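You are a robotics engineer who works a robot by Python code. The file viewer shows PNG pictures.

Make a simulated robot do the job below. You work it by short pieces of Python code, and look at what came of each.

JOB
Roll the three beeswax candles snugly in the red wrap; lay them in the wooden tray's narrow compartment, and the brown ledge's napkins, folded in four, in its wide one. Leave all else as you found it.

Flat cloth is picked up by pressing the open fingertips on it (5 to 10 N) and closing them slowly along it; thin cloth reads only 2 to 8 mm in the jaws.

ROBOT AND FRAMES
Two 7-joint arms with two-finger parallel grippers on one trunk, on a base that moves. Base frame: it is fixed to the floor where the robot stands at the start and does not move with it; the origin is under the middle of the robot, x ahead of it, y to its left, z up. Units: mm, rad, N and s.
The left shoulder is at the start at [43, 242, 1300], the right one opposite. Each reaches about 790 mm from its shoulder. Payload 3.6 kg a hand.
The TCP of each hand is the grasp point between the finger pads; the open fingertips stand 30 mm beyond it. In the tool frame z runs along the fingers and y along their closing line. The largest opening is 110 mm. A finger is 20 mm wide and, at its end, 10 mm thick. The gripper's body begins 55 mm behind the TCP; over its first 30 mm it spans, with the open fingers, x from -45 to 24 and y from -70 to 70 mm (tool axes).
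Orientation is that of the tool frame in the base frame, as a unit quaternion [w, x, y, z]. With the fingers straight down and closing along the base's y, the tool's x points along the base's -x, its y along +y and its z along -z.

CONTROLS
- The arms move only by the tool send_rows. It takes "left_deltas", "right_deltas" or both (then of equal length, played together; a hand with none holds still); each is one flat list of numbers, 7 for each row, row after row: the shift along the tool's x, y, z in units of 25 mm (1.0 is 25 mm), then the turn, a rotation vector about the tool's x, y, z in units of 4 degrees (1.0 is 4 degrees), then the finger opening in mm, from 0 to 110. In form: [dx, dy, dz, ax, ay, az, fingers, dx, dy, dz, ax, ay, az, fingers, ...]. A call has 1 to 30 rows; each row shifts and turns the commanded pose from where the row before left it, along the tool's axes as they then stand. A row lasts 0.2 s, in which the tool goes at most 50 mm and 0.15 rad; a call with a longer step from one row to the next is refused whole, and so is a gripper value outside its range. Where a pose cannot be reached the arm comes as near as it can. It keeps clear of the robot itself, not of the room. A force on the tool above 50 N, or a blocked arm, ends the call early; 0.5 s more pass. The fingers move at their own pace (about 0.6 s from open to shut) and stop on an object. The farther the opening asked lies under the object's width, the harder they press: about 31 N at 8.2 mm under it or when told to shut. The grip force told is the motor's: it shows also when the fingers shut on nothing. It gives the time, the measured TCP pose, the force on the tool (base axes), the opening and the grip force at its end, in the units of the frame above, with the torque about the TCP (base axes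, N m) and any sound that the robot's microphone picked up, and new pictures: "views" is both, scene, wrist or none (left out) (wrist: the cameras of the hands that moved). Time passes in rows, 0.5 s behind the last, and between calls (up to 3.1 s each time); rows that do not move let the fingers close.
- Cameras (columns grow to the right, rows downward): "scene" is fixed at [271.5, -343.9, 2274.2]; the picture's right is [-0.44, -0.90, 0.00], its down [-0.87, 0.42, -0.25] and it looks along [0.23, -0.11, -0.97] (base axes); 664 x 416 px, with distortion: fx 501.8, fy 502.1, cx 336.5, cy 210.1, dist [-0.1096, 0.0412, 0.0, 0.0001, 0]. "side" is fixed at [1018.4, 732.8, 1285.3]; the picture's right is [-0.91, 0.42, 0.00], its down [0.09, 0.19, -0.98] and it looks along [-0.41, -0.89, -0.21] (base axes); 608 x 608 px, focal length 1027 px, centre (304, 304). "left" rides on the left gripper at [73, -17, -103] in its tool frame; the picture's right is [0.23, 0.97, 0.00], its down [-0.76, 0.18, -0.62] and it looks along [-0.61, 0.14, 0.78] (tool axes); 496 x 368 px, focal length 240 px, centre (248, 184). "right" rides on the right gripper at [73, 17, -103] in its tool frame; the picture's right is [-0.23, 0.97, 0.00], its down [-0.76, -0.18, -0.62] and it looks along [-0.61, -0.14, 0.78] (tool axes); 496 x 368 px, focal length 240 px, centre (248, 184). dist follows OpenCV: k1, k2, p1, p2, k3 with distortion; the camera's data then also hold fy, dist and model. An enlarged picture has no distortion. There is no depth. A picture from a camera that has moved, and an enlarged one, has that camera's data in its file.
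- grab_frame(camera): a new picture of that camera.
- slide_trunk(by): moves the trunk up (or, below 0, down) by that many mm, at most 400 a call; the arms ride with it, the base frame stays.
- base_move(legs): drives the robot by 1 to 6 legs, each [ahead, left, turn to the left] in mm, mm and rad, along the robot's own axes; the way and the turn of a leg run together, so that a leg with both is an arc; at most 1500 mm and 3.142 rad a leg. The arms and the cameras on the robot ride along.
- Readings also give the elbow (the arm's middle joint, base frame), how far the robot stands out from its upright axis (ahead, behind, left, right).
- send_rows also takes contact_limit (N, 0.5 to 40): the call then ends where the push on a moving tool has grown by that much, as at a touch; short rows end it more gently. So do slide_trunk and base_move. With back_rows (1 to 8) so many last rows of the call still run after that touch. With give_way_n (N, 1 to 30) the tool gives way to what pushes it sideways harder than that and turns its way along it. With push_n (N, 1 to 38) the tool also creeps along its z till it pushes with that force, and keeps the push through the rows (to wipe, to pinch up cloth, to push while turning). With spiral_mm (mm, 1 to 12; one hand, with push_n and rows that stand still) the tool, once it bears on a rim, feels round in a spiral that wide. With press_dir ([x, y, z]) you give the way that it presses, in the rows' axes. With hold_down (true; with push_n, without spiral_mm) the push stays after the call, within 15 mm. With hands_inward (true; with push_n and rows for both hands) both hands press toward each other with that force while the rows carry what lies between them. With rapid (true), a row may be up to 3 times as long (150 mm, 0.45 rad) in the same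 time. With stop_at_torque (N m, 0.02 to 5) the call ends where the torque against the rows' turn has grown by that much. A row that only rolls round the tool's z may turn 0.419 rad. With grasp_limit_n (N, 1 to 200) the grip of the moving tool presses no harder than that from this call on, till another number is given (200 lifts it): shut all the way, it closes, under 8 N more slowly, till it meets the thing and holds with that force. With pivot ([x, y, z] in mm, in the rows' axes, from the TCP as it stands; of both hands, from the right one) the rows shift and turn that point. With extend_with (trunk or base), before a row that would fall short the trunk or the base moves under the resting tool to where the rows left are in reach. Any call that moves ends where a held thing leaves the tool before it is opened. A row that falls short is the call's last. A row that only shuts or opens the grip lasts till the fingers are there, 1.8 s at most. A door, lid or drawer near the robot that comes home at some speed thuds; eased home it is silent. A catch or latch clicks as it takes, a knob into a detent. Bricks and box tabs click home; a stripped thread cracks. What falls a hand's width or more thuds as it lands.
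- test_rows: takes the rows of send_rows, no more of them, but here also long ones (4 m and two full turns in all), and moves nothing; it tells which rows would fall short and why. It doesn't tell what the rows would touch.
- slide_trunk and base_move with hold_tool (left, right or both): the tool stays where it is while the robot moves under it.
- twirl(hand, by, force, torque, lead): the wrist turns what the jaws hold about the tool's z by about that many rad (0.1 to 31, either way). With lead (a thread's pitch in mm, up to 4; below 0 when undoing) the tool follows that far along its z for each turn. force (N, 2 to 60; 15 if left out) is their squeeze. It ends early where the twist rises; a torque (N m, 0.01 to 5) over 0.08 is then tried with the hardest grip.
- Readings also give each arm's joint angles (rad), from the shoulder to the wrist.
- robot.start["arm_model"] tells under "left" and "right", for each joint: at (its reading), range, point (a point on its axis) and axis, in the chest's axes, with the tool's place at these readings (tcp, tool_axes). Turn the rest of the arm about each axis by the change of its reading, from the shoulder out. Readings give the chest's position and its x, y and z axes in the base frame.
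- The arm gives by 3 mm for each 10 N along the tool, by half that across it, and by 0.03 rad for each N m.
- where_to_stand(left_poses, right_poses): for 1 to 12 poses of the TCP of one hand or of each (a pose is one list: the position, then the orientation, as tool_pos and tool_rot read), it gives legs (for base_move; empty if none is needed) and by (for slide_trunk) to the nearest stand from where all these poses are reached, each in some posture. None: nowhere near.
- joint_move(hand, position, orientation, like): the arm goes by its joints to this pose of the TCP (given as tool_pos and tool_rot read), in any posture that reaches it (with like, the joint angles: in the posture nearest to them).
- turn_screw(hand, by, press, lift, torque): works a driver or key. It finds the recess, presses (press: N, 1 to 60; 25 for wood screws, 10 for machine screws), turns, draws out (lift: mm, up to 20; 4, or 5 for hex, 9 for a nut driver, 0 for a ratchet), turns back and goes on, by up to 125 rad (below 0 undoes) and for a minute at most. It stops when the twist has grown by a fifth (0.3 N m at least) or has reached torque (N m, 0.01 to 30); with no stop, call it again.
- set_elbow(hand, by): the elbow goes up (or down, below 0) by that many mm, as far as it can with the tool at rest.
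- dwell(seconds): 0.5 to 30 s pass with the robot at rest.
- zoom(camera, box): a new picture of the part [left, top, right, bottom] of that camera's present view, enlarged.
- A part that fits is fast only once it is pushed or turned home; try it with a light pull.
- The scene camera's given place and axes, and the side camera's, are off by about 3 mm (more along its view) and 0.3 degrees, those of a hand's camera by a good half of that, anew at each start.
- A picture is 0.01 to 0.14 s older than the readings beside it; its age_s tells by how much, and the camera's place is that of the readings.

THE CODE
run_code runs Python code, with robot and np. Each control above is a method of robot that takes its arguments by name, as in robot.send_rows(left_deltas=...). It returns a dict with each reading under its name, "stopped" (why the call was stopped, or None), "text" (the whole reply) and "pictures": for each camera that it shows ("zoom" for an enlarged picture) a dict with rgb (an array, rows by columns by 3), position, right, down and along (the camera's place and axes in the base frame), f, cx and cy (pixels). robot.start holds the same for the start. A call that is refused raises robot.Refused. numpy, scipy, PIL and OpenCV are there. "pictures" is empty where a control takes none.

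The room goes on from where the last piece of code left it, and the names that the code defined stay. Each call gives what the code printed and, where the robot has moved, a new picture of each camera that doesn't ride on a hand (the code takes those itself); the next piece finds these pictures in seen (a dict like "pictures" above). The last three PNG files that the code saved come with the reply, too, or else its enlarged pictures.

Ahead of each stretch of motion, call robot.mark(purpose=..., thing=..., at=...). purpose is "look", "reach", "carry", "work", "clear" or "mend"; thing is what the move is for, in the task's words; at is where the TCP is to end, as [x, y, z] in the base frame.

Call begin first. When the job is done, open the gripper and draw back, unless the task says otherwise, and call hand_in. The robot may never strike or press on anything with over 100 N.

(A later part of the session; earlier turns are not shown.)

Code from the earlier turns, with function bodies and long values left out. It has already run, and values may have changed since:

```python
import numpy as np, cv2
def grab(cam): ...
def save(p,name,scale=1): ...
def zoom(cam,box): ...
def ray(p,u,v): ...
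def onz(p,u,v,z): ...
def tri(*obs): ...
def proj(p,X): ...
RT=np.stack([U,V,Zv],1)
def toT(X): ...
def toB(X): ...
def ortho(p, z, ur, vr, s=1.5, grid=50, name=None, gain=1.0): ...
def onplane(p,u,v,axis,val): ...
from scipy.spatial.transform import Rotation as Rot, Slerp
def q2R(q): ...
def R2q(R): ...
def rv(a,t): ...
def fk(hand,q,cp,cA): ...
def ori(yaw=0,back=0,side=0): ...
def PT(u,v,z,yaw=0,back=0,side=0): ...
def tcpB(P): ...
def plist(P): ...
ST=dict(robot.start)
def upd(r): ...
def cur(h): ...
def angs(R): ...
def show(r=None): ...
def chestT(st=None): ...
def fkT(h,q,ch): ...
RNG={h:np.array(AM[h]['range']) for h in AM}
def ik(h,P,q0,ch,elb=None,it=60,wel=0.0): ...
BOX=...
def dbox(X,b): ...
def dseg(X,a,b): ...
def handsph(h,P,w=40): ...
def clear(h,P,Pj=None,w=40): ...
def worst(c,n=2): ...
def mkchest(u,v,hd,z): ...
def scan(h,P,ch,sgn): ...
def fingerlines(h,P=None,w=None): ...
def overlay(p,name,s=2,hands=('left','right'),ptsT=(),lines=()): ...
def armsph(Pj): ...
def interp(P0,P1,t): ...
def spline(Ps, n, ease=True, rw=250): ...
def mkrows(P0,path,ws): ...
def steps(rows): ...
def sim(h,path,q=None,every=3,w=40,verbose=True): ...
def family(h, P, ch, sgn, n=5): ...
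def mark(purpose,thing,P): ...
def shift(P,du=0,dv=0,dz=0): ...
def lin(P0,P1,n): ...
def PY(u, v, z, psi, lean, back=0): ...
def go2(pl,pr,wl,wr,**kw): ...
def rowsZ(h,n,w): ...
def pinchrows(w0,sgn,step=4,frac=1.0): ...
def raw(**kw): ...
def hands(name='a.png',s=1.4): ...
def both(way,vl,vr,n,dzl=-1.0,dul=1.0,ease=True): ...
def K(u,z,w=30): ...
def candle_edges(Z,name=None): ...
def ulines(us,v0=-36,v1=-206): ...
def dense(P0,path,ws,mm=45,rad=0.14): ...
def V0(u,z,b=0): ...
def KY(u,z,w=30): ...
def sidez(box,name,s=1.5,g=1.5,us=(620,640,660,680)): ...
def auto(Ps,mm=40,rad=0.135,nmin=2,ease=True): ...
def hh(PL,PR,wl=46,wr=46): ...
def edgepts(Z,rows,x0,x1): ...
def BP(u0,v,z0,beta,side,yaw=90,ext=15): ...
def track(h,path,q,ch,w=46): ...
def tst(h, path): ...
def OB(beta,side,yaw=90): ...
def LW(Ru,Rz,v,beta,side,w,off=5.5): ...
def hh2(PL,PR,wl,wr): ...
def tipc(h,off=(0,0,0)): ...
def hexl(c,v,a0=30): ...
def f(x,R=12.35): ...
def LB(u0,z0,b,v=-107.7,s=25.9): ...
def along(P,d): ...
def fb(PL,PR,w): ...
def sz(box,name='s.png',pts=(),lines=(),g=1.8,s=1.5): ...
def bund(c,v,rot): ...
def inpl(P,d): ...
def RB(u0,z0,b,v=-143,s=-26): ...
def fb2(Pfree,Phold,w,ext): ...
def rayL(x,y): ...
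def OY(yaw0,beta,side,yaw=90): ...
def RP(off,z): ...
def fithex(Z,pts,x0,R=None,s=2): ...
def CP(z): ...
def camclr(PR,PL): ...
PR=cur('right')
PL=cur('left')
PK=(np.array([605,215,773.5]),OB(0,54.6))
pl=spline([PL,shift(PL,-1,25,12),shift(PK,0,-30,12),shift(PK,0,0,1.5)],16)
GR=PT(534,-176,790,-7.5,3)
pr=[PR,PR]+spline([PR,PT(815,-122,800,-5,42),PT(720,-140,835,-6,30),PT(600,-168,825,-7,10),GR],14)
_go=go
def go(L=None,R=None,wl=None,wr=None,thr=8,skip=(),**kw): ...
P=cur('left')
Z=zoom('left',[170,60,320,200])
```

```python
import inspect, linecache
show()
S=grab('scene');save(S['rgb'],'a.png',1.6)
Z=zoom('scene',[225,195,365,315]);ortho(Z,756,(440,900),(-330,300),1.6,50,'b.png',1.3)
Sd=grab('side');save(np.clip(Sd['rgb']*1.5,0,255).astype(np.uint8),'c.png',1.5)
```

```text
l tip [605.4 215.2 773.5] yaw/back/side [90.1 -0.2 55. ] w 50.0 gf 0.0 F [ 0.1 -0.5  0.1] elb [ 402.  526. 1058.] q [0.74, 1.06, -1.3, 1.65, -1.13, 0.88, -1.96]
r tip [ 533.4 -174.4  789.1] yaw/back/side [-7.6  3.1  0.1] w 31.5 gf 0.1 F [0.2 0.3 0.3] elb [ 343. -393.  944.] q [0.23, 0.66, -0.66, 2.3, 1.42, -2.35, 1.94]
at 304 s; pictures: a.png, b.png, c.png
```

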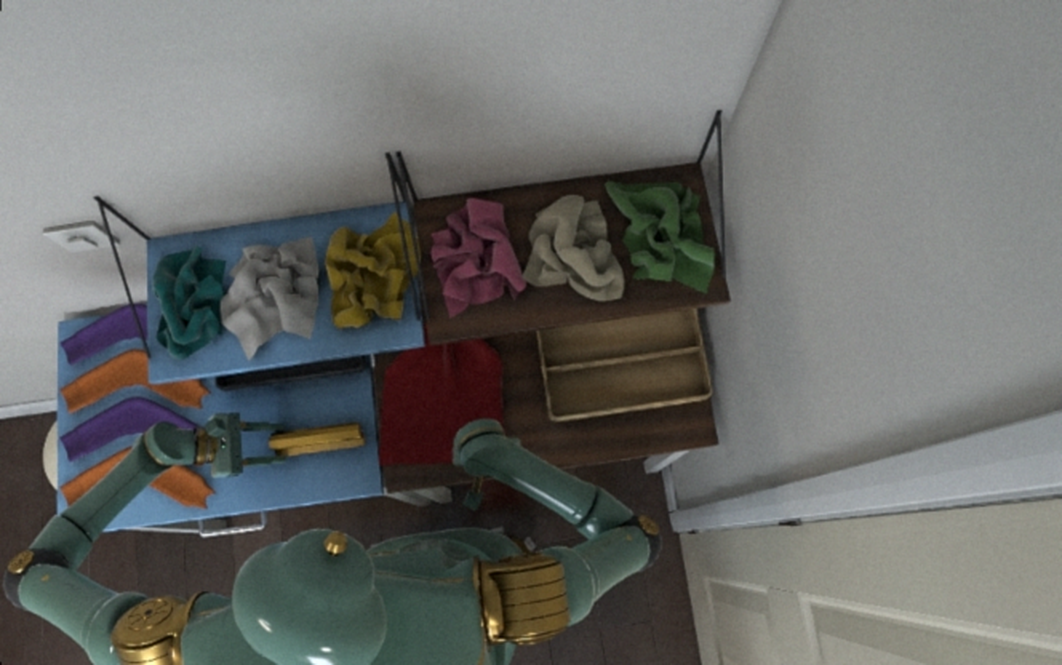

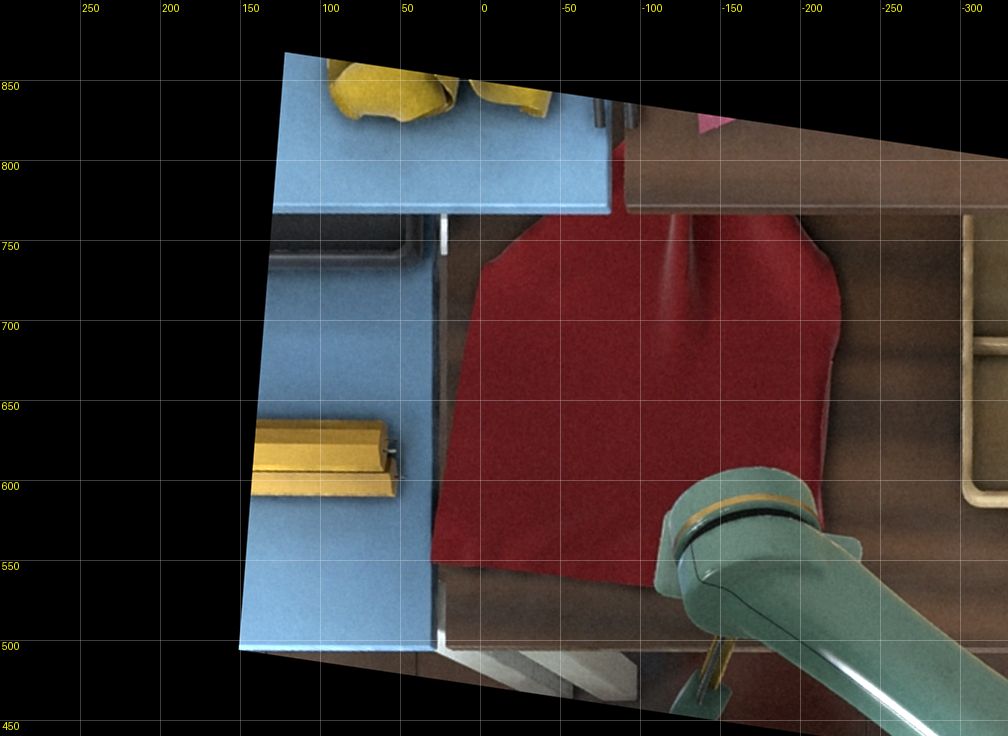

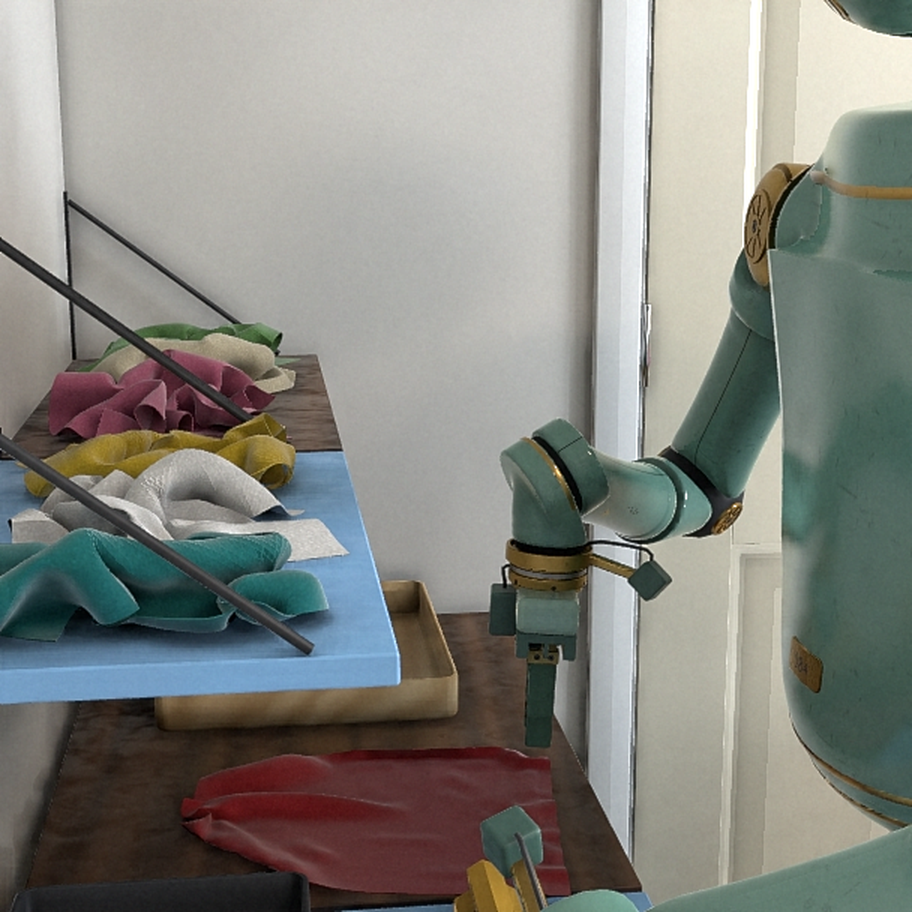

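```python
show()
PL0=cur('left')
wayL=[PL0,along(PL0,-40),(np.array([596,235,850.]),OB(0,45)),PT(565,120,865,40,2,18),PT(552,20,820,-4,3,2),PT(551,9,790,-7.6,3)]
pl=auto(wayL,40,0.135);print(len(pl))
qL=sim('left',pl,every=4,w=45)
pr=grab('right')
ortho(pr,760,(480,640),(-260,-100),4,20,'a.png',1.3)
save(pr['rgb'],'b.png',1.6)
print(BOX)
```

```text
l tip [605.4 215.2 773.5] yaw/back/side [90.1 -0.2 55. ] w 50.0 gf 0.0 F [ 0.1 -0.5  0.1] elb [ 402.  526. 1058.] q [0.74, 1.06, -1.3, 1.65, -1.13, 0.88, -1.96]
r tip [ 533.4 -174.4  789.1] yaw/back/side [-7.6  3.1  0.1] w 31.5 gf 0.1 F [0.2 0.3 0.3] elb [ 343. -393.  944.] q [0.23, 0.66, -0.66, 2.3, 1.42, -2.35, 1.94]
23
0 [606. 232. 780.] e0 elb [ 396.  532. 1066.] [0.74, 1.1, -1.28, 1.64, -1.11, 0.92, -2.0] [('table', (43, 'h5')), ('bin', (60, 'h7'))]
4 [596. 235. 850.] e0 elb [ 387.  556. 1119.] [0.94, 1.26, -1.34, 1.98, -1.43, 0.91, -1.51] [('ledge', (59, 'h3')), ('rod', (101, 'h0'))]
8 [580. 188. 861.] e0 elb [ 428.  538. 1114.] [1.11, 1.13, -1.44, 2.17, -1.93, 1.08, -1.37] [('ledge', (50, 'h0')), ('rod', (92, 'h0'))]
12 [565. 122. 865.] e0 elb [ 510.  475. 1105.] [1.3, 0.82, -1.61, 2.29, -2.41, 1.4, -1.33] [('ledge', (79, 'h8')), ('rod', (150, 'a14'))]
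16 [557.  61. 850.] e0 elb [ 575.  380. 1115.] [1.43, 0.46, -1.77, 2.15, -2.45, 1.54, -1.58] [('ledge', (83, 'a10')), ('rod', (119, 'a10'))]
20 [552.  20. 819.] e0 elb [ 596.  300. 1118.] [1.47, 0.19, -1.9, 1.98, -2.46, 1.56, -1.79] [('ledge', (66, 'a9')), ('rod', (102, 'a9'))]
22 [551.   9. 790.] e0 elb [ 593.  277. 1104.] [1.43, 0.12, -1.95, 1.87, -2.47, 1.54, -1.84] [('ledge', (60, 'a9')), ('rod', (104, 'a9'))]
left min [('table', (43, 'h5', 0)), ('ledge', (46, 'h0', 6)), ('bin', (60, 'h7', 0)), ('rod', (87, 'h0', 7))]
{'ledge': ([691, -609, 1031], [945, 334, 1047]), 'table': ([494, -613, 725], [931, 665, 755]), 'wallR': ([-600, -700, 0], [1000, -633, 2500]), 'wallB': ([942, -700, 0], [1100, 900, 2500]), 'tray': ([582, -611, 755], [870, -300, 797]), 'bin': ([728, 45, 755], [915, 345, 800]), 'frame': ([340, -700, 0], [396, -621, 2500])}
at 304 s; pictures: a.png, b.png
```

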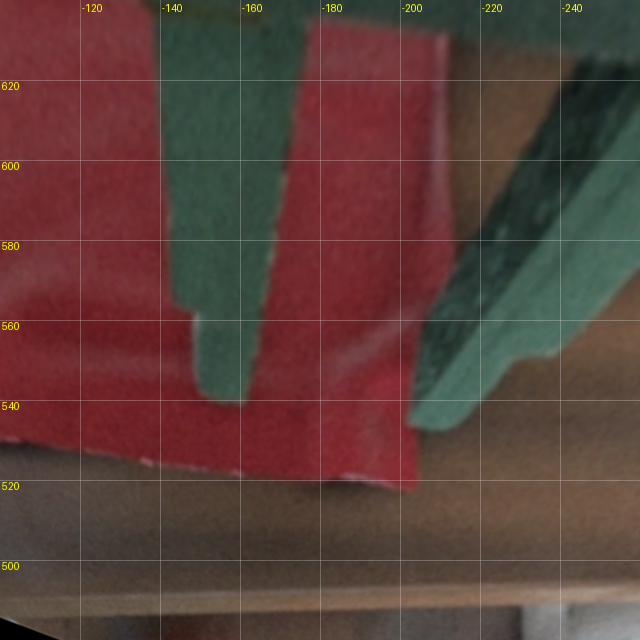

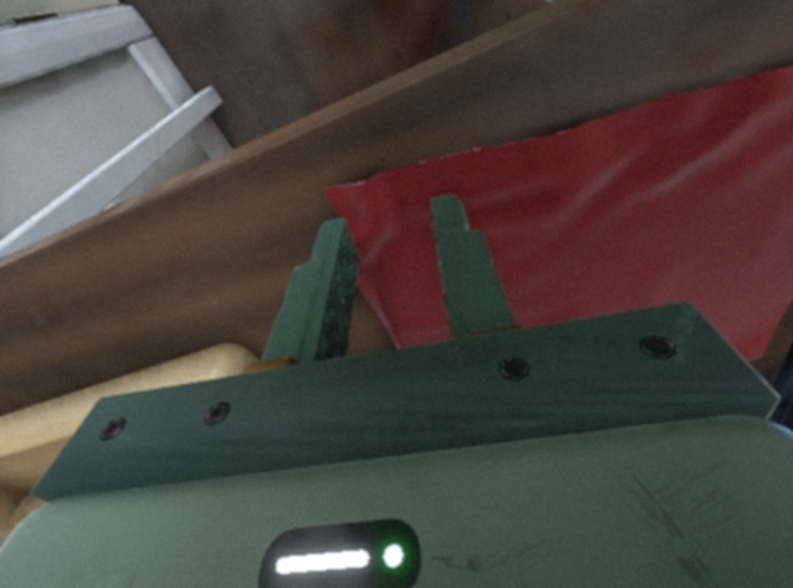

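```python
print(np.round(RNG['left'],2).tolist());print(np.round(RNG['right'],2).tolist())
ch=chestT()
for nm,P in [('pinch',PT(551,9,762,-7.6,3)),('high',PT(480,-40,1000,0,-20)),('far',PT(790,-50,775,0,40)),('clamp',(np.array([605,215,773.]),OB(0,55))),('set',(np.array([615,-63,773.]),OB(0,55)))]:
    for sg in(1,-1):
        print(nm,sg);family('left',P,ch,sg)
```

```text
[[-1.15, 2.97], [-0.4, 2.57], [-2.57, 2.57], [0.03, 2.51], [-2.86, 2.86], [-2.86, 2.86], [-3.0, 3.0]]
[[-1.15, 2.97], [-0.4, 2.57], [-2.57, 2.57], [0.03, 2.51], [-2.86, 2.86], [-2.86, 2.86], [-3.0, 3.0]]
pinch 1
   elb [361. 221. 896.] [0.29, -0.08, -0.85, 1.81, 2.17, 2.52, 2.87] [('table', (81, 'h27'))]
   elb [ 559.  293. 1032.] [1.16, 0.17, -1.76, 1.81, -2.76, 1.76, -2.09] [('ledge', (79, 'a9'))]
   elb [ 592.  269. 1098.] [1.42, 0.09, -2.03, 1.81, -2.45, 1.43, -1.8] [('ledge', (59, 'a9'))]
pinch -1
   elb [343. 203. 896.] [0.22, -0.14, -0.78, 1.81, 0.91, -2.51, 1.62] [('table', (81, 'h27'))]
   elb [ 567.  290. 1046.] [1.22, 0.16, -1.82, 1.81, 1.48, -1.69, 2.15] [('ledge', (71, 'a9'))]
high 1
   elb [ 575.  214. 1069.] [1.23, -0.09, -1.16, 1.87, -2.71, 2.7, -2.35] [('ledge', (65, 'a9'))]
   elb [ 604.  241. 1155.] [1.55, 0.01, -1.42, 1.87, -2.02, 2.04, -1.93] [('ledge', (86, 'a9'))]
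   elb [ 541.  193. 1378.] [2.38, -0.16, -2.1, 1.87, -0.79, 1.07, -2.1] [('ledge', (134, 'h6'))]
high -1
   elb [ 592.  230. 1108.] [1.38, -0.03, -1.28, 1.87, 2.55, -2.33, 2.78] [('ledge', (63, 'a9'))]
   elb [ 606.  244. 1229.] [1.81, 0.02, -1.63, 1.87, 2.5, -1.68, 2.31] [('ledge', (134, 'h6'))]
   elb [ 476.  139. 1420.] [2.66, -0.35, -2.3, 1.87, -2.86, -0.97, 1.14] [('ledge', (134, 'h6'))]
far 1
   elb [472. 179. 956.] [0.71, -0.21, -0.96, 1.12, 2.49, 1.46, -2.52] [('ledge', (44, 'h0'))]
   elb [ 581.  180. 1105.] [1.44, -0.2, -2.17, 1.12, -2.75, 1.21, -1.6] [('ledge', (26, 'a14'))]
far -1
   elb [430. 140. 947.] [0.55, -0.36, -0.63, 1.12, -0.13, -1.35, 1.18] [('ledge', (44, 'h0'))]
   elb [ 572.  199. 1070.] [1.3, -0.13, -1.93, 1.12, 0.92, -1.33, 2.1] [('ledge', (35, 'a14'))]
clamp 1
   elb [347. 263. 890.] [0.22, -0.05, 0.47, 1.65, 2.78, 2.78, -2.97] [('table', (36, 'h5'))]
   elb [328. 459. 953.] [0.16, 0.69, -0.31, 1.65, -1.95, 1.51, -1.93] [('table', (36, 'h5'))]
   elb [ 381.  519. 1034.] [0.53, 1.02, -1.01, 1.65, -1.33, 1.0, -1.9] [('table', (36, 'h5'))]
   elb [ 440.  526. 1098.] [1.15, 1.06, -1.86, 1.65, -0.69, 0.71, -2.17] [('table', (36, 'h5'))]
clamp -1
   elb [351. 257. 891.] [0.23, -0.08, 0.5, 1.65, 2.12, -2.86, 2.67] [('table', (36, 'h5'))]
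   elb [337. 478. 971.] [0.21, 0.78, -0.44, 1.65, 2.11, -1.38, 2.03] [('table', (36, 'h5'))]
   elb [ 422.  528. 1080.] [0.96, 1.07, -1.6, 1.65, 2.64, -0.78, 1.49] [('table', (36, 'h5'))]
   elb [ 491.  505. 1142.] [1.53, 0.92, -2.43, 1.65, -2.86, -0.65, 0.85] [('table', (36, 'h5'))]
set 1
   elb [347. 227. 893.] [0.22, -0.1, -0.38, 1.58, -2.78, 1.59, -1.72] [('table', (36, 'h5'))]
   elb [478. 364. 964.] [0.77, 0.4, -1.32, 1.58, -1.95, 0.71, -1.0] [('table', (36, 'h5'))]
   elb [ 545.  363. 1036.] [1.16, 0.4, -1.85, 1.58, -1.51, 0.27, -0.86] [('table', (36, 'h5'))]
   elb [ 602.  279. 1139.] [1.59, 0.09, -2.53, 1.58, 1.47, 0.41, 2.88] [('ledge', (35, 'a12'))]
set -1
   elb [340. 208. 895.] [0.19, -0.16, -0.31, 1.58, 1.28, -1.67, 2.35] [('table', (36, 'h5'))]
   elb [ 547.  362. 1039.] [1.17, 0.39, -1.87, 1.58, 1.79, -0.25, 2.4] [('table', (36, 'h5'))]
at 304 s; pictures: none, as the robot has not moved
```

```python
import re
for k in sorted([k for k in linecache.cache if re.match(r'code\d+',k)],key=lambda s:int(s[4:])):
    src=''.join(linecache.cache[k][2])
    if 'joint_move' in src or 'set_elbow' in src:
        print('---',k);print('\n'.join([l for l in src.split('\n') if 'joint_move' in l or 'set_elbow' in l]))
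print(robot.start['left_joint angles'] if 'left_joint angles' in robot.start else [k for k in robot.start])
print(robot.start['right_joint angles'])
def jsim(h,q0,q1,n=16,w=40):
    ch=chestT()
    for t in np.linspace(0,1,n+1):
        q=q0+(q1-q0)*t;p,R,Pj,A=fkT(h,q,ch);P=(p+30*R[:,2],R)
        c=clear(h,P,Pj,w)
        print('%.2f'%t,P[0].round(),'z',R[:,2].round(2),'elb',Pj[3].round(),'wr',Pj[5].round(),worst(c,2))
ch=chestT()
Pa=(np.array([575,300,860.]),OB(0,55))
qa,_,_,_,_=track('left',auto([PL0,along(PL0,-45),Pa]),np.array(ST['left_joint angles']),ch)
Pb=PT(551,9,840,-7.6,3)
qb,e,Pj=ik('left',Pb,np.array([0.8,0.3,-1.4,2.0,1.4,-2.1,2.1]),ch,elb=np.array([470,340,970.]));print(qa.round(2),qb.round(2),e,Pj[3])
jsim('left',qa,qb)
```

```text
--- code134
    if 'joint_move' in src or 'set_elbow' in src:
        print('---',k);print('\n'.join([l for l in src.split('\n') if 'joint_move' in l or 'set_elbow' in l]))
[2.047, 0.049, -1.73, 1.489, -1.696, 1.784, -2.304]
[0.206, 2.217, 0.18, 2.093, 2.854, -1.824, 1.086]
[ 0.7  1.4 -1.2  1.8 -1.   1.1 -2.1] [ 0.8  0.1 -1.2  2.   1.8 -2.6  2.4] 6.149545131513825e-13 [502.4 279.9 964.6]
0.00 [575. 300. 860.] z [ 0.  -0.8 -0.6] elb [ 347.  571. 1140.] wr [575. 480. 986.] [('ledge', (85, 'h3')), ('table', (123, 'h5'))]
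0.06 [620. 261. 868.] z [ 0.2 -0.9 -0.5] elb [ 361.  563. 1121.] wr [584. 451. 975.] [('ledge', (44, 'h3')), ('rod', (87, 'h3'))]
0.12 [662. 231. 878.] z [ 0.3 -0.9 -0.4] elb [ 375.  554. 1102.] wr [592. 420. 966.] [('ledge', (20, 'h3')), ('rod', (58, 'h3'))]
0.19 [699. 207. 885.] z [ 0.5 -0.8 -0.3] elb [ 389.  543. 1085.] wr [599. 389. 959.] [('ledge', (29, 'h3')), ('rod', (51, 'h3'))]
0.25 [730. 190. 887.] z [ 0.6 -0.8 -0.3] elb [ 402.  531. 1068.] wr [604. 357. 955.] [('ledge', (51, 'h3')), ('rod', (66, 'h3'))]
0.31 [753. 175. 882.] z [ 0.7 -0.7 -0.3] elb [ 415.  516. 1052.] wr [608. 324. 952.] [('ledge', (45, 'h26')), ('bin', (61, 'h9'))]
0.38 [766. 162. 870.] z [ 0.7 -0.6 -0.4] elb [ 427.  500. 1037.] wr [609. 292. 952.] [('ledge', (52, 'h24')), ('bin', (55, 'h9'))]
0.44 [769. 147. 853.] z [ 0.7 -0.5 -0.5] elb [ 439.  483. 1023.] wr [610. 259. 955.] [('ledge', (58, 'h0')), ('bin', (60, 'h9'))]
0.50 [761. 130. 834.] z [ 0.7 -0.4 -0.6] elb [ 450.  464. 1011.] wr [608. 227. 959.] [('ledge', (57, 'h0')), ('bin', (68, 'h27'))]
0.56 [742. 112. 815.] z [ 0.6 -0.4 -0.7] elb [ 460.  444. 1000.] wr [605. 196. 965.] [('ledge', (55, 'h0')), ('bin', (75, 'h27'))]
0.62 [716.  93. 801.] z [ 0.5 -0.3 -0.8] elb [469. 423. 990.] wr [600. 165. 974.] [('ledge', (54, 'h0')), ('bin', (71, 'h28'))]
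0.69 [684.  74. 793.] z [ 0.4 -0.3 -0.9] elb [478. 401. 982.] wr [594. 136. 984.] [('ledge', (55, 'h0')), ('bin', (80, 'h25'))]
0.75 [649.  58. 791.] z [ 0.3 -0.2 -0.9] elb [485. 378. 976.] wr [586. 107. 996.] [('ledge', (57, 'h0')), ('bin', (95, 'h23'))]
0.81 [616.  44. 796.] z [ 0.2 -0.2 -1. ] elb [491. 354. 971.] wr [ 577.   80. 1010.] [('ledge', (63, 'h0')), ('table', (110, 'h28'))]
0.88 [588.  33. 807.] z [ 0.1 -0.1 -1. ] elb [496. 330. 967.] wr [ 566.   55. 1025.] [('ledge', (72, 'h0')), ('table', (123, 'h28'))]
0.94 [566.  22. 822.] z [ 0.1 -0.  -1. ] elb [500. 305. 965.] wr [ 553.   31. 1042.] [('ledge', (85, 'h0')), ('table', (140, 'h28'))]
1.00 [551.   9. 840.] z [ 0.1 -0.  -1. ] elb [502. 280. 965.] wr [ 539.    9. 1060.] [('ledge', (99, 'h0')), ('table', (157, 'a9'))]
at 304 s; pictures: none, as the robot has not moved
```

```python
def jeval(h,q0,q1,n=20,w=40):
    ch=chestT();tips=[];mn=1e9
    for t in np.linspace(0,1,n+1):
        q=q0+(q1-q0)*t;p,R,Pj,A=fkT(h,q,ch);P=(p+30*R[:,2],R);tips.append(P[0])
        mn=min(mn,min(v[0] for v in clear(h,P,Pj,w).values()))
    T=np.array(tips);d=dseg(T,T[0],T[-1])
    return round(d.max()),round(T[:,2].min()),round(T[:,0].max()),round(T[:,0].min()),mn
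q0=np.array(ST['left_joint angles'])
for Pa in [(np.array([560,150,860.]),OB(0,55)),(np.array([560,80,860.]),OB(0,55)),(np.array([560,120,860.]),OB(20,45)),(np.array([560,60,860.]),OB(15,45)),(np.array([560,150,860.]),OB(25,35))]:
    qa,e,wc,el,_=track('left',auto([PL0,along(PL0,-45),(np.array([590,235,845.]),OB(0,55)),Pa]),q0,ch)
    for eb in([470,340,970.],[540,320,1020.]):
        qb,e,Pj=ik('left',PT(551,9,830,-7.6,3),np.array([0.8,0.3,-1.4,2.0,1.4,-2.1,2.1]),ch,elb=np.array(eb))
        print(Pa[0],angs(Pa[1]),np.round(qa,2).tolist(),el,'->',np.round(qb,2).tolist(),Pj[3].round(),jeval('left',qa,qb))
```

```text
[560. 150. 860.] [90. -0. 55.] [0.85, 1.17, -1.36, 2.12, -1.41, 0.67, -1.36] [ 395.  544. 1092.] -> [0.82, 0.14, -1.26, 1.95, 1.71, -2.53, 2.36] [501. 283. 963.] (200, 813, 742, 551, 12)
[560. 150. 860.] [90. -0. 55.] [0.85, 1.17, -1.36, 2.12, -1.41, 0.67, -1.36] [ 395.  544. 1092.] -> [1.07, 0.19, -1.49, 1.95, 1.68, -2.18, 2.3] [ 548.  296. 1017.] (194, 822, 729, 551, 13)
[560.  80. 860.] [90. -0. 55.] [0.93, 0.98, -1.45, 2.14, -1.74, 0.61, -0.94] [ 438.  511. 1063.] -> [0.82, 0.14, -1.26, 1.95, 1.71, -2.53, 2.36] [501. 283. 963.] (212, 822, 737, 551, 0)
[560.  80. 860.] [90. -0. 55.] [0.93, 0.98, -1.45, 2.14, -1.74, 0.61, -0.94] [ 438.  511. 1063.] -> [1.07, 0.19, -1.49, 1.95, 1.68, -2.18, 2.3] [ 548.  296. 1017.] (205, 827, 720, 551, 3)
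[560. 120. 860.] [75.6 14.  46.8] [0.83, 1.12, -1.41, 2.35, -2.48, 0.63, -0.6] [ 401.  536. 1077.] -> [0.82, 0.14, -1.26, 1.95, 1.71, -2.53, 2.36] [501. 283. 963.] (236, 825, 736, 551, 3)
[560. 120. 860.] [75.6 14.  46.8] [0.83, 1.12, -1.41, 2.35, -2.48, 0.63, -0.6] [ 401.  536. 1077.] -> [1.07, 0.19, -1.49, 1.95, 1.68, -2.18, 2.3] [ 548.  296. 1017.] (224, 828, 719, 551, 8)
[560.  60. 860.] [79.3 10.5 46. ] [0.9, 0.9, -1.45, 2.3, -2.58, 0.82, -0.46] [ 447.  494. 1045.] -> [0.82, 0.14, -1.26, 1.95, 1.71, -2.53, 2.36] [501. 283. 963.] (246, 828, 725, 536, 8)
[560.  60. 860.] [79.3 10.5 46. ] [0.9, 0.9, -1.45, 2.3, -2.58, 0.82, -0.46] [ 447.  494. 1045.] -> [1.07, 0.19, -1.49, 1.95, 1.68, -2.18, 2.3] [ 548.  296. 1017.] (237, 830, 702, 531, 8)
[560. 150. 860.] [75.  20.3 37.7] [0.81, 1.17, -1.4, 2.45, -2.81, 0.85, -0.48] [ 391.  543. 1085.] -> [0.82, 0.14, -1.26, 1.95, 1.71, -2.53, 2.36] [501. 283. 963.] (246, 826, 728, 532, 9)
[560. 150. 860.] [75.  20.3 37.7] [0.81, 1.17, -1.4, 2.45, -2.81, 0.85, -0.48] [ 391.  543. 1085.] -> [1.07, 0.19, -1.49, 1.95, 1.68, -2.18, 2.3] [ 548.  296. 1017.] (232, 829, 709, 528, 10)
at 304 s; pictures: none, as the robot has not moved
```

```python
res=[]
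for tp in([590,120,880.],[600,80,870.],[580,60,860.]):
  for y0 in(10,20,30):
    for sd in(58,66,74):
        Pa=(np.array(tp),OY(y0,0,sd))
        qa,e,wc,el,_=track('left',auto([PL0,along(PL0,-45),(np.array([595,235,845.]),OB(0,57)),Pa]),q0,ch)
        for eb in([500,330,990.],):
            qb,e2,Pj=ik('left',PT(551,9,830,-7.6,3),np.array([0.8,0.3,-1.4,2.0,1.4,-2.1,2.1]),ch,elb=np.array(eb))
            print(tp,y0,sd,np.round(qa,2).tolist(),el,wc[:1],jeval('left',qa,qb))
```

```text
[590, 120, 880.0] 10 58 [0.92, 1.12, -1.42, 2.16, -1.59, 0.46, -0.94] [ 411.  536. 1088.] [('table', (47, 'h5', 0))] (184, 821, 746, 551, -1)
[590, 120, 880.0] 10 66 [0.77, 1.12, -1.31, 2.1, -1.14, 0.42, -1.44] [ 396.  536. 1073.] [('table', (47, 'h5', 0))] (157, 813, 734, 551, 21)
[590, 120, 880.0] 10 74 [0.59, 1.09, -1.16, 2.01, -0.8, 0.5, -1.88] [ 379.  531. 1052.] [('table', (47, 'h5', 0))] (142, 802, 719, 551, 43)
[590, 120, 880.0] 20 58 [0.91, 1.15, -1.48, 2.26, -2.23, 0.34, -0.19] [ 404.  540. 1090.] [('table', (47, 'h5', 0))] (200, 825, 749, 551, -5)
[590, 120, 880.0] 20 66 [1.06, 1.16, -1.74, 2.2, -1.37, 0.0, -0.91] [ 413.  541. 1104.] [('table', (47, 'h5', 0))] (149, 815, 731, 551, 33)
[590, 120, 880.0] 20 74 [0.47, 1.11, -1.13, 2.12, -0.7, 0.23, -1.85] [ 360.  535. 1050.] [('table', (45, 'h5', 0))] (121, 797, 697, 551, 62)
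[590, 120, 880.0] 30 58 [0.39, 1.07, -0.97, 2.35, -2.65, 0.57, 0.0] [ 353.  530. 1038.] [('table', (44, 'h5', 0))] (208, 826, 743, 551, 8)
[590, 120, 880.0] 30 66 [1.16, 1.14, -1.94, 2.29, -0.69, -0.35, -1.37] [ 423.  539. 1109.] [('table', (45, 'h5', 0))] (106, 806, 683, 551, 66)
[590, 120, 880.0] 30 74 [0.32, 1.1, -1.05, 2.21, -0.62, -0.03, -1.83] [ 340.  533. 1040.] [('table', (44, 'h5', 0))] (104, 793, 675, 551, 68)
[600, 80, 870.0] 10 58 [0.97, 0.99, -1.49, 2.12, -1.81, 0.44, -0.69] [ 442.  511. 1069.] [('table', (47, 'h5', 0))] (186, 824, 747, 551, -9)
[600, 80, 870.0] 10 66 [0.86, 0.99, -1.42, 2.05, -1.31, 0.34, -1.21] [ 426.  513. 1056.] [('table', (47, 'h5', 0))] (152, 816, 738, 551, 20)
[600, 80, 870.0] 10 74 [0.65, 0.96, -1.23, 1.97, -0.92, 0.43, -1.73] [ 402.  508. 1029.] [('table', (47, 'h5', 0))] (133, 807, 724, 551, 43)
[600, 80, 870.0] 20 58 [0.83, 1.0, -1.4, 2.21, -2.43, 0.45, -0.08] [ 423.  513. 1054.] [('table', (47, 'h5', 0))] (205, 826, 746, 551, -3)
[600, 80, 870.0] 20 66 [0.77, 1.01, -1.4, 2.15, -2.25, 0.2, -0.2] [ 411.  517. 1049.] [('table', (47, 'h5', 0))] (184, 823, 752, 551, 4)
[600, 80, 870.0] 20 74 [0.61, 0.99, -1.28, 2.08, -0.88, 0.12, -1.61] [ 391.  513. 1031.] [('table', (47, 'h5', 0))] (113, 803, 707, 551, 59)
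[600, 80, 870.0] 30 58 [-1.08, 2.56, 0.43, 2.12, 1.36, 0.32, -3.0] [ 554.  429. 1267.] [('table', (47, 'h5', 0))] (349, 730, 670, 512, -18)
[600, 80, 870.0] 30 66 [0.5, 0.97, -1.17, 2.24, 0.38, -0.37, -2.61] [ 375.  509. 1017.] [('table', (45, 'h5', 0))] (49, 794, 608, 549, 75)
[600, 80, 870.0] 30 74 [0.61, 1.0, -1.37, 2.16, -0.77, -0.21, -1.56] [ 388.  514. 1029.] [('table', (44, 'h5', 0))] (96, 798, 685, 551, 73)
[580, 60, 860.0] 10 58 [0.93, 0.94, -1.5, 2.15, -2.07, 0.43, -0.46] [ 443.  502. 1055.] [('table', (46, 'h5', 0))] (201, 825, 738, 551, 0)
[580, 60, 860.0] 10 66 [0.91, 0.96, -1.56, 2.08, -1.49, 0.22, -0.98] [ 437.  506. 1054.] [('table', (46, 'h5', 0))] (162, 817, 729, 551, 29)
[580, 60, 860.0] 10 74 [0.63, 0.93, -1.29, 2.0, -0.96, 0.33, -1.68] [ 402.  501. 1019.] [('table', (46, 'h5', 0))] (134, 805, 710, 551, 58)
[580, 60, 860.0] 20 58 [0.75, 0.94, -1.38, 2.24, -2.64, 0.51, 0.04] [ 419.  502. 1033.] [('table', (46, 'h5', 0))] (217, 826, 736, 551, 6)
[580, 60, 860.0] 20 66 [0.58, 0.94, -1.25, 2.18, -2.43, 0.3, -0.17] [ 391.  504. 1017.] [('table', (46, 'h5', 0))] (198, 823, 743, 551, 12)
[580, 60, 860.0] 20 74 [0.62, 0.96, -1.37, 2.1, -0.9, 0.01, -1.57] [ 395.  506. 1022.] [('table', (46, 'h5', 0))] (114, 801, 691, 551, 75)
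[580, 60, 860.0] 30 58 [0.0, 0.57, -0.58, 2.31, -2.75, 1.0, -0.56] [283. 421. 926.] [('table', (46, 'h5', 0))] (247, 830, 723, 551, 10)
[580, 60, 860.0] 30 66 [1.42, 0.77, -2.34, 2.25, -0.63, -0.8, -1.04] [ 518.  470. 1113.] [('table', (46, 'h5', 0))] (90, 814, 665, 551, 83)
[580, 60, 860.0] 30 74 [0.6, 0.94, -1.44, 2.17, -0.77, -0.3, -1.57] [ 390.  503. 1016.] [('table', (46, 'h5', 0))] (97, 795, 667, 551, 66)
at 304 s; pictures: none, as the robot has not moved
```

```python
Pa=(np.array([585,115,900.]),OY(24,0,74))
pl=auto([PL0,along(PL0,-42),(np.array([596,240,845.]),OY(5,0,60)),Pa],35,0.12);print(len(pl))
for P in pl[:6]:print(P[0].round(1))
wl=[50]*4+[32]*(len(pl)-4)
mark('reach','near-left corner of the red wrap',PT(551,9,762,-7.6,3))
r=go(L=pl,wl=wl,grasp_limit_n=200)
qa=np.array(ST['left_joint angles']);ch=chestT()
for eb in([500,330,990.],[440,330,930.]):
    qb,e2,Pj=ik('left',PT(551,9,850,-7.6,3),np.array([0.8,0.3,-1.4,2.0,1.4,-2.1,2.1]),ch,elb=np.array(eb))
    print(np.round(qb,2).tolist(),Pj[3].round(),jeval('left',qa,qb))
jsim('left',qa,qb,8)
```

```text
8
[605.5 237.  782.5]
[605.5 249.6 800.1]
[598.6 243.8 834.1]
[593.3 230.7 858.7]
[589.3 205.7 878.4]
[586.6 173.2 892. ]
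stopped: None t 305.9
l tip [584.2 114.8 899.8] yaw/back/side [96.8 22.8 72.4] w 32.0 gf 0.0 F [ 0.1 -0.5  0. ] elb [ 361.  542. 1063.] q [0.53, 1.16, -1.21, 2.24, -0.7, 0.04, -1.73]
r tip [ 533.4 -174.3  789.2] yaw/back/side [-7.6  3.2  0.2] w 31.5 gf 0.0 F [-0.3  0.1  0.3] elb [ 343. -393.  944.] q [0.23, 0.66, -0.66, 2.3, 1.42, -2.35, 1.94]
["left joints allow a turn about the tool's z of: [1.92, -6.283]"]
left err [-0.8 -0.2 -0.2] [('ledge', (116, 'h3')), ('table', (127, 'h5')), ('bin', (163, 'h7'))]
[0.93, 0.15, -1.31, 1.98, 1.81, -2.51, 2.43] [523. 285. 985.] (118, 812, 689, 551, 60)
[0.76, 0.09, -1.16, 1.98, 1.93, -2.86, 2.58] [488. 268. 952.] (121, 797, 690, 551, 62)
0.00 [584. 115. 900.] z [ 0.4 -0.9 -0.3] elb [ 361.  542. 1063.] wr [498. 308. 961.] [('ledge', (116, 'h3')), ('table', (128, 'h5'))]
0.12 [647. 110. 899.] z [ 0.6 -0.7 -0.3] elb [ 380.  520. 1033.] wr [513. 273. 959.] [('ledge', (63, 'h3')), ('table', (117, 'h7'))]
0.25 [683. 110. 875.] z [ 0.7 -0.6 -0.4] elb [ 399.  493. 1007.] wr [525. 236. 962.] [('ledge', (79, 'h25')), ('table', (95, 'h7'))]
0.38 [688. 105. 841.] z [ 0.7 -0.4 -0.6] elb [418. 462. 986.] wr [535. 198. 969.] [('ledge', (81, 'h26')), ('table', (84, 'h9'))]
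0.50 [666.  91. 811.] z [ 0.6 -0.3 -0.8] elb [435. 428. 969.] wr [543. 159. 981.] [('table', (87, 'h9')), ('ledge', (93, 'h24'))]
0.62 [628.  73. 798.] z [ 0.4 -0.2 -0.9] elb [452. 390. 957.] wr [548. 120. 997.] [('ledge', (94, 'h0')), ('table', (104, 'h9'))]
0.75 [590.  55. 803.] z [ 0.2 -0.1 -1. ] elb [467. 351. 951.] wr [ 549.   82. 1018.] [('ledge', (90, 'h0')), ('table', (120, 'h28'))]
0.88 [563.  37. 823.] z [ 0.1 -0.  -1. ] elb [479. 310. 949.] wr [ 546.   44. 1042.] [('ledge', (92, 'h0')), ('table', (141, 'h28'))]
1.00 [551.   9. 850.] z [ 0.1 -0.  -1. ] elb [488. 268. 952.] wr [ 539.    9. 1070.] [('ledge', (100, 'h0')), ('table', (144, 'a9'))]
at 306 s; pictures: scene, side
```

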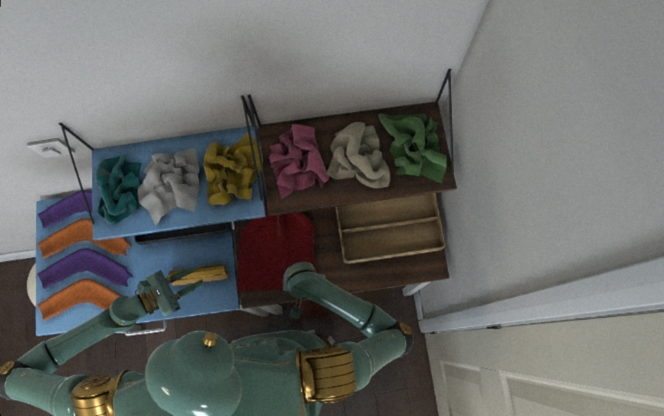

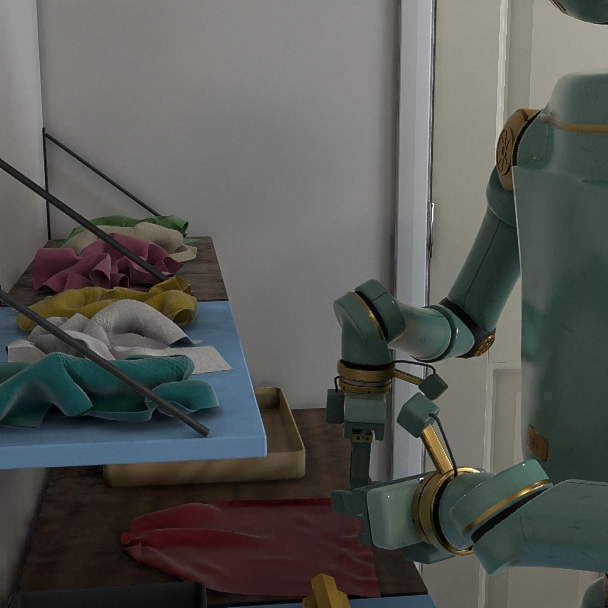

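```python
for Pb in [PT(575,50,880,40,15,35),PT(565,30,880,20,12,22),PT(590,50,880,40,25,35),PT(560,15,885,5,10,10),PT(580,30,880,15,22,20)]:
    for eb in ([430,450,1020.],[480,400,1010.]):
        qb,e2,Pj=ik('left',Pb,np.array([0.8,0.6,-1.3,2.1,1.3,-1.3,1.8]),ch,elb=np.array(eb))
        print(Pb[0],angs(Pb[1]),round(e2),np.round(qb,2).tolist(),Pj[3].round(),jeval('left',qa,qb))
```

```text
[575.  50. 880.] [40. 15. 35.] 0 [0.77, 0.7, -1.19, 2.36, 1.09, -1.41, 2.62] [ 455.  449. 1000.] (76, 880, 655, 575, 59)
[575.  50. 880.] [40. 15. 35.] 0 [0.82, 0.72, -1.24, 2.36, 1.08, -1.38, 2.64] [ 461.  452. 1008.] (75, 880, 654, 575, 59)
[565.  30. 880.] [20. 12. 22.] 0 [0.88, 0.47, -1.24, 2.3, 1.33, -1.9, 2.54] [497. 385. 991.] (93, 876, 671, 565, 53)
[565.  30. 880.] [20. 12. 22.] 0 [0.91, 0.48, -1.27, 2.3, 1.32, -1.87, 2.54] [502. 388. 997.] (92, 877, 670, 565, 52)
[590.  50. 880.] [40. 25. 35.] 0 [0.78, 0.7, -1.29, 2.39, 0.81, -1.41, 2.77] [455. 447. 998.] (65, 880, 647, 584, 68)
[590.  50. 880.] [40. 25. 35.] 0 [0.86, 0.71, -1.37, 2.39, 0.79, -1.38, 2.83] [ 467.  451. 1011.] (64, 880, 645, 584, 68)
[560.  15. 885.] [ 5. 10. 10.] 0 [0.95, 0.26, -1.27, 2.18, 1.63, -2.33, 2.57] [524. 322. 993.] (105, 860, 683, 560, 53)
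[560.  15. 885.] [ 5. 10. 10.] 0 [0.97, 0.27, -1.29, 2.18, 1.62, -2.3, 2.56] [529. 324. 999.] (105, 862, 683, 560, 53)
[580.  30. 880.] [15. 22. 20.] 0 [0.87, 0.44, -1.31, 2.32, 1.13, -1.98, 2.54] [496. 376. 985.] (85, 877, 666, 580, 59)
[580.  30. 880.] [15. 22. 20.] 0 [0.91, 0.45, -1.36, 2.32, 1.13, -1.94, 2.57] [505. 379. 995.] (84, 877, 665, 580, 58)
at 306 s; pictures: none, as the robot has not moved
```

```python
def jmove(h,P,like):
    p=toB(P[0]-30*P[1][:,2]);x,y,z,w=Rot.from_matrix(RT@P[1]).as_quat()
    r=robot.joint_move(hand=h,position=[float(a) for a in p],orientation=[float(w),float(x),float(y),float(z)],like=[float(a) for a in like]);show(r);return r
# check the pose conversion on the present pose
P=cur('left');print(toB(P[0]-30*P[1][:,2]),ST['left_tool_pos'],Rot.from_matrix(RT@P[1]).as_quat().round(3).tolist(),ST['left_tool_rot'])
assert np.linalg.norm(toB(P[0]-30*P[1][:,2])-np.array(ST['left_tool_pos']))<0.5
r=jmove('left',PT(565,30,880,20,12,22),[0.88,0.47,-1.24,2.3,1.33,-1.9,2.54])
print(r['text'][:300])
```

```text
[588.4 -38.6 908.2] [588.4, -38.6, 908.2] [0.594, -0.535, 0.448, 0.4] [0.4, 0.594, -0.535, 0.448]
stopped: None t 310.3
l tip [565.   30.  880.5] yaw/back/side [20.  12.1 21.7] w 32.0 gf 0.1 F [-0.  -0.2  0.1] elb [501. 385. 994.] q [0.9, 0.48, -1.26, 2.31, 1.33, -1.89, 2.55]
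r tip [ 533.4 -174.5  789.1] yaw/back/side [-7.6  3.2  0.2] w 31.5 gf 0.1 F [-0.1  0.4  0.2] elb [ 343. -393.  944.] q [0.23, 0.66, -0.66, 2.31, 1.43, -2.35, 1.94]
time: 310.3
left_tool_pos: [544.9, -130.0, 907.7]
left_tool_rot: [0.038, -0.04, 0.976, -0.211]
left_force: [-0.1, -0.2, 0.1]
left_torque: [0.05, -0.01, 0.0]
left_grip_width: 32.0
left_finger_force: 0.1
left_joint angles: [0.895, 0.476, -1.258, 2.307, 1.33, -1.892, 2.552]
left_elbow: [594.1, 215.9, 9
at 310 s; pictures: scene, side
```

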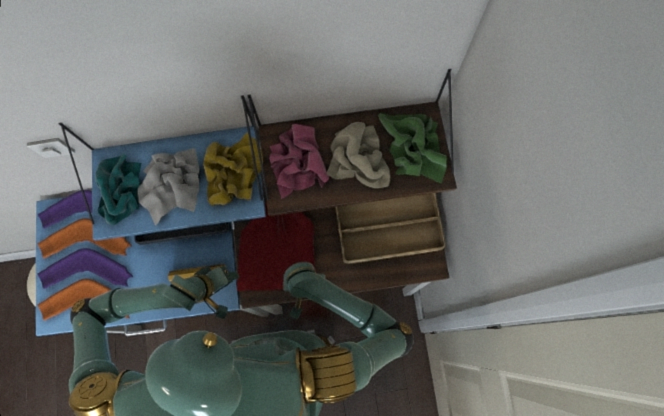

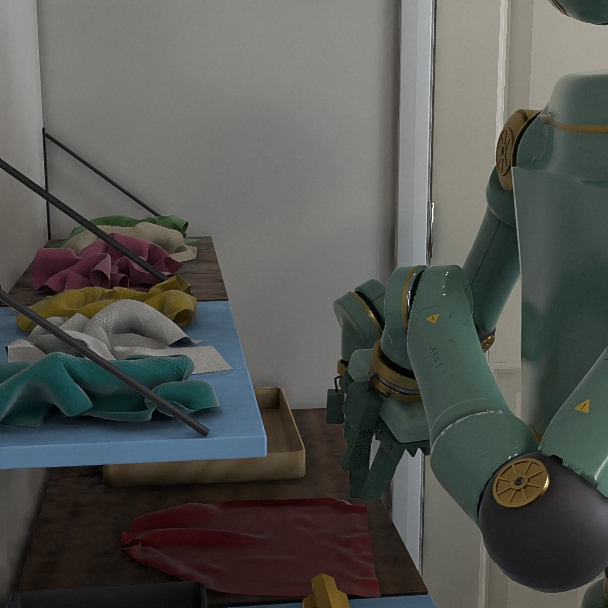

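```python
pl=auto([cur('left'),PT(555,14,835,2,6,7),PT(551,9,789,-7.6,3)],35,0.12)
r=go(L=pl,wl=32)
pl_=grab('left');ortho(pl_,760,(480,640),(-80,100),4,20,'a.png',1.3)
save(pl_['rgb'],'b.png',1.6)
```

```text
stopped: None t 312.4
l tip [550.    8.7 788.9] yaw/back/side [-7.5  2.6  0.3] w 32.0 gf 0.0 F [ 0.  -0.1  0. ] elb [527. 298. 993.] q [0.97, 0.19, -1.5, 1.87, 1.52, -2.08, 2.18]
r tip [ 533.4 -174.4  789. ] yaw/back/side [-7.6  3.1  0.1] w 31.5 gf 0.0 F [0.1 0.1 0.3] elb [ 341. -392.  945.] q [0.23, 0.66, -0.66, 2.3, 1.42, -2.34, 1.93]
["left joints allow a turn about the tool's z of: [5.061, -0.873]"]
left err [-1.  -0.3 -0.1] [('ledge', (99, 'h0')), ('table', (108, 'h28')), ('rod', (159, 'a9'))]
at 312 s; pictures: scene, side, a.png, b.png
```

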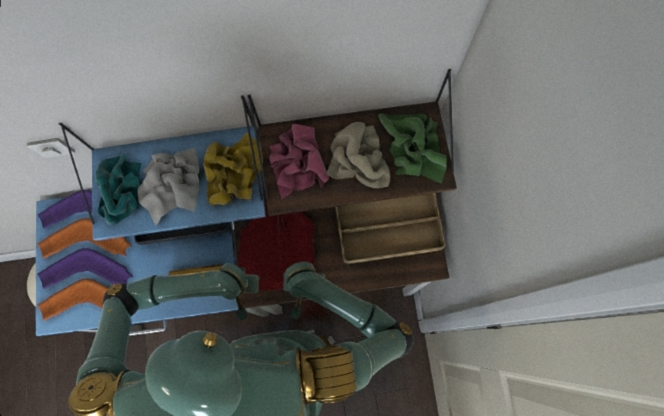

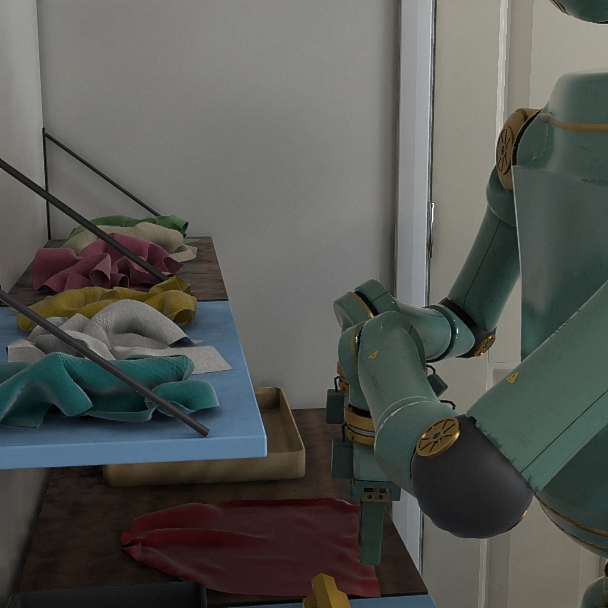

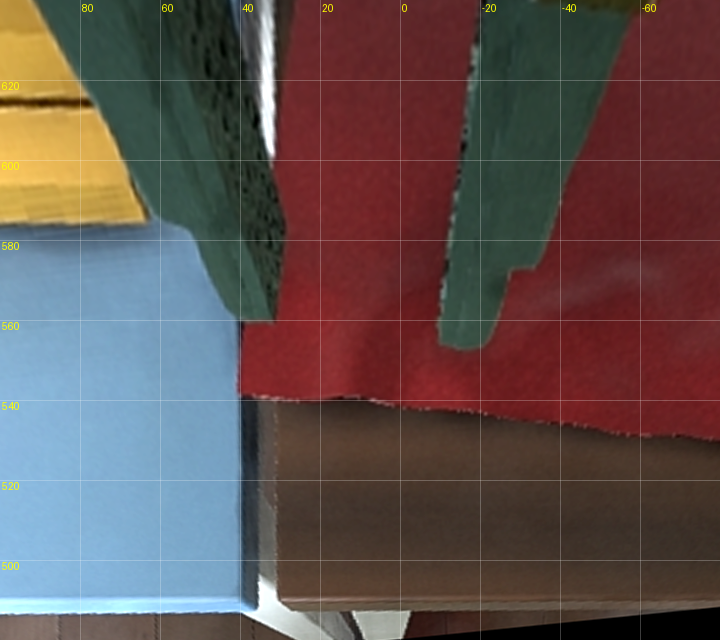

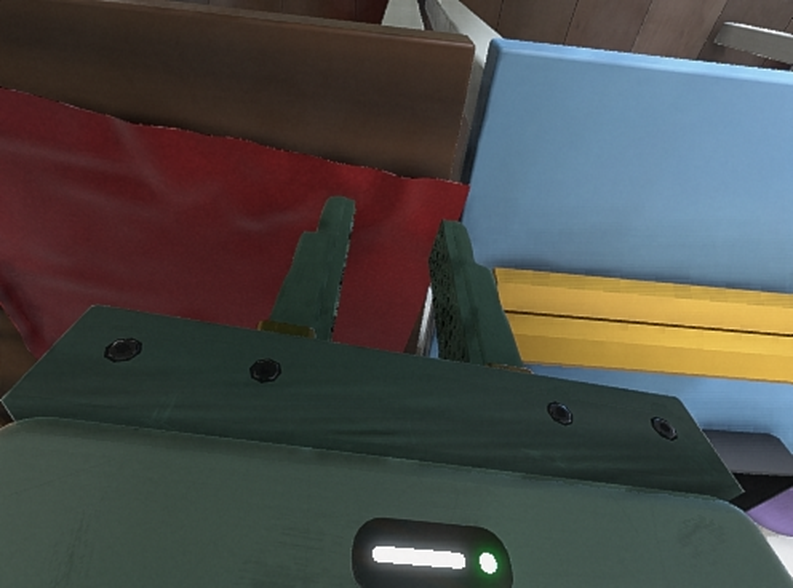

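```python
GL=PT(548.5,5,764.5,-7.6,3);GR=PT(530.5,-175.5,764.5,-7.6,3)
mark('reach','near corners of the red wrap',GR)
r=go(L=lin(cur('left'),GL,3),R=lin(cur('right'),GR,3),wl=32,wr=32)
mark('work','red wrap',GR)
r=raw(left_deltas=pinchrows(32,-1,frac=0.6),right_deltas=pinchrows(32,1,frac=0.6),push_n=7.5)
print(hh2(cur('left'),cur('right'),3,3))
hands()
```

```text
stopped: None t 313.4
l tip [549.    4.4 765.1] yaw/back/side [-7.5  3.2 -0.1] w 32.0 gf 0.1 F [-0.  -0.2  0.1] elb [519. 293. 982.] q [0.93, 0.18, -1.52, 1.81, 1.43, -2.03, 2.12]
r tip [ 530.6 -175.7  764.6] yaw/back/side [-7.5  3.2  0.2] w 31.5 gf 0.0 F [0.3 0.4 0.3] elb [ 328. -389.  940.] q [0.17, 0.64, -0.66, 2.25, 1.28, -2.22, 1.81]
["left joints allow a turn about the tool's z of: [5.061, -0.873]", "right joints allow a turn about the tool's z of: [1.745, -4.887]"]
left err [ 0.5 -0.6  0.6] [('table', (84, 'h27')), ('ledge', (108, 'h0')), ('bin', (159, 'h5'))]
right err [ 0.1 -0.2  0.1] [('table', (83, 'h27')), ('tray', (95, 'h7')), ('ledge', (126, 'h0'))]
stopped: None t 315.2
l tip [548.4  -4.2 757.8] yaw/back/side [-8.1  3.1 -0. ] w 0.0 gf 23.8 F [-0.4  1.7  9.3] elb [516. 284. 979.] q [0.92, 0.15, -1.52, 1.76, 1.4, -2.01, 2.09]
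r tip [ 531.9 -167.7  759.9] yaw/back/side [-7.5  3.2  0.3] w 0.0 gf 23.9 F [ 0.8 -1.5  8.3] elb [ 331. -381.  936.] q [0.18, 0.61, -0.68, 2.22, 1.26, -2.23, 1.81]
[]
(23, 8, 24)
at 315 s; pictures: scene, side, a.png
```

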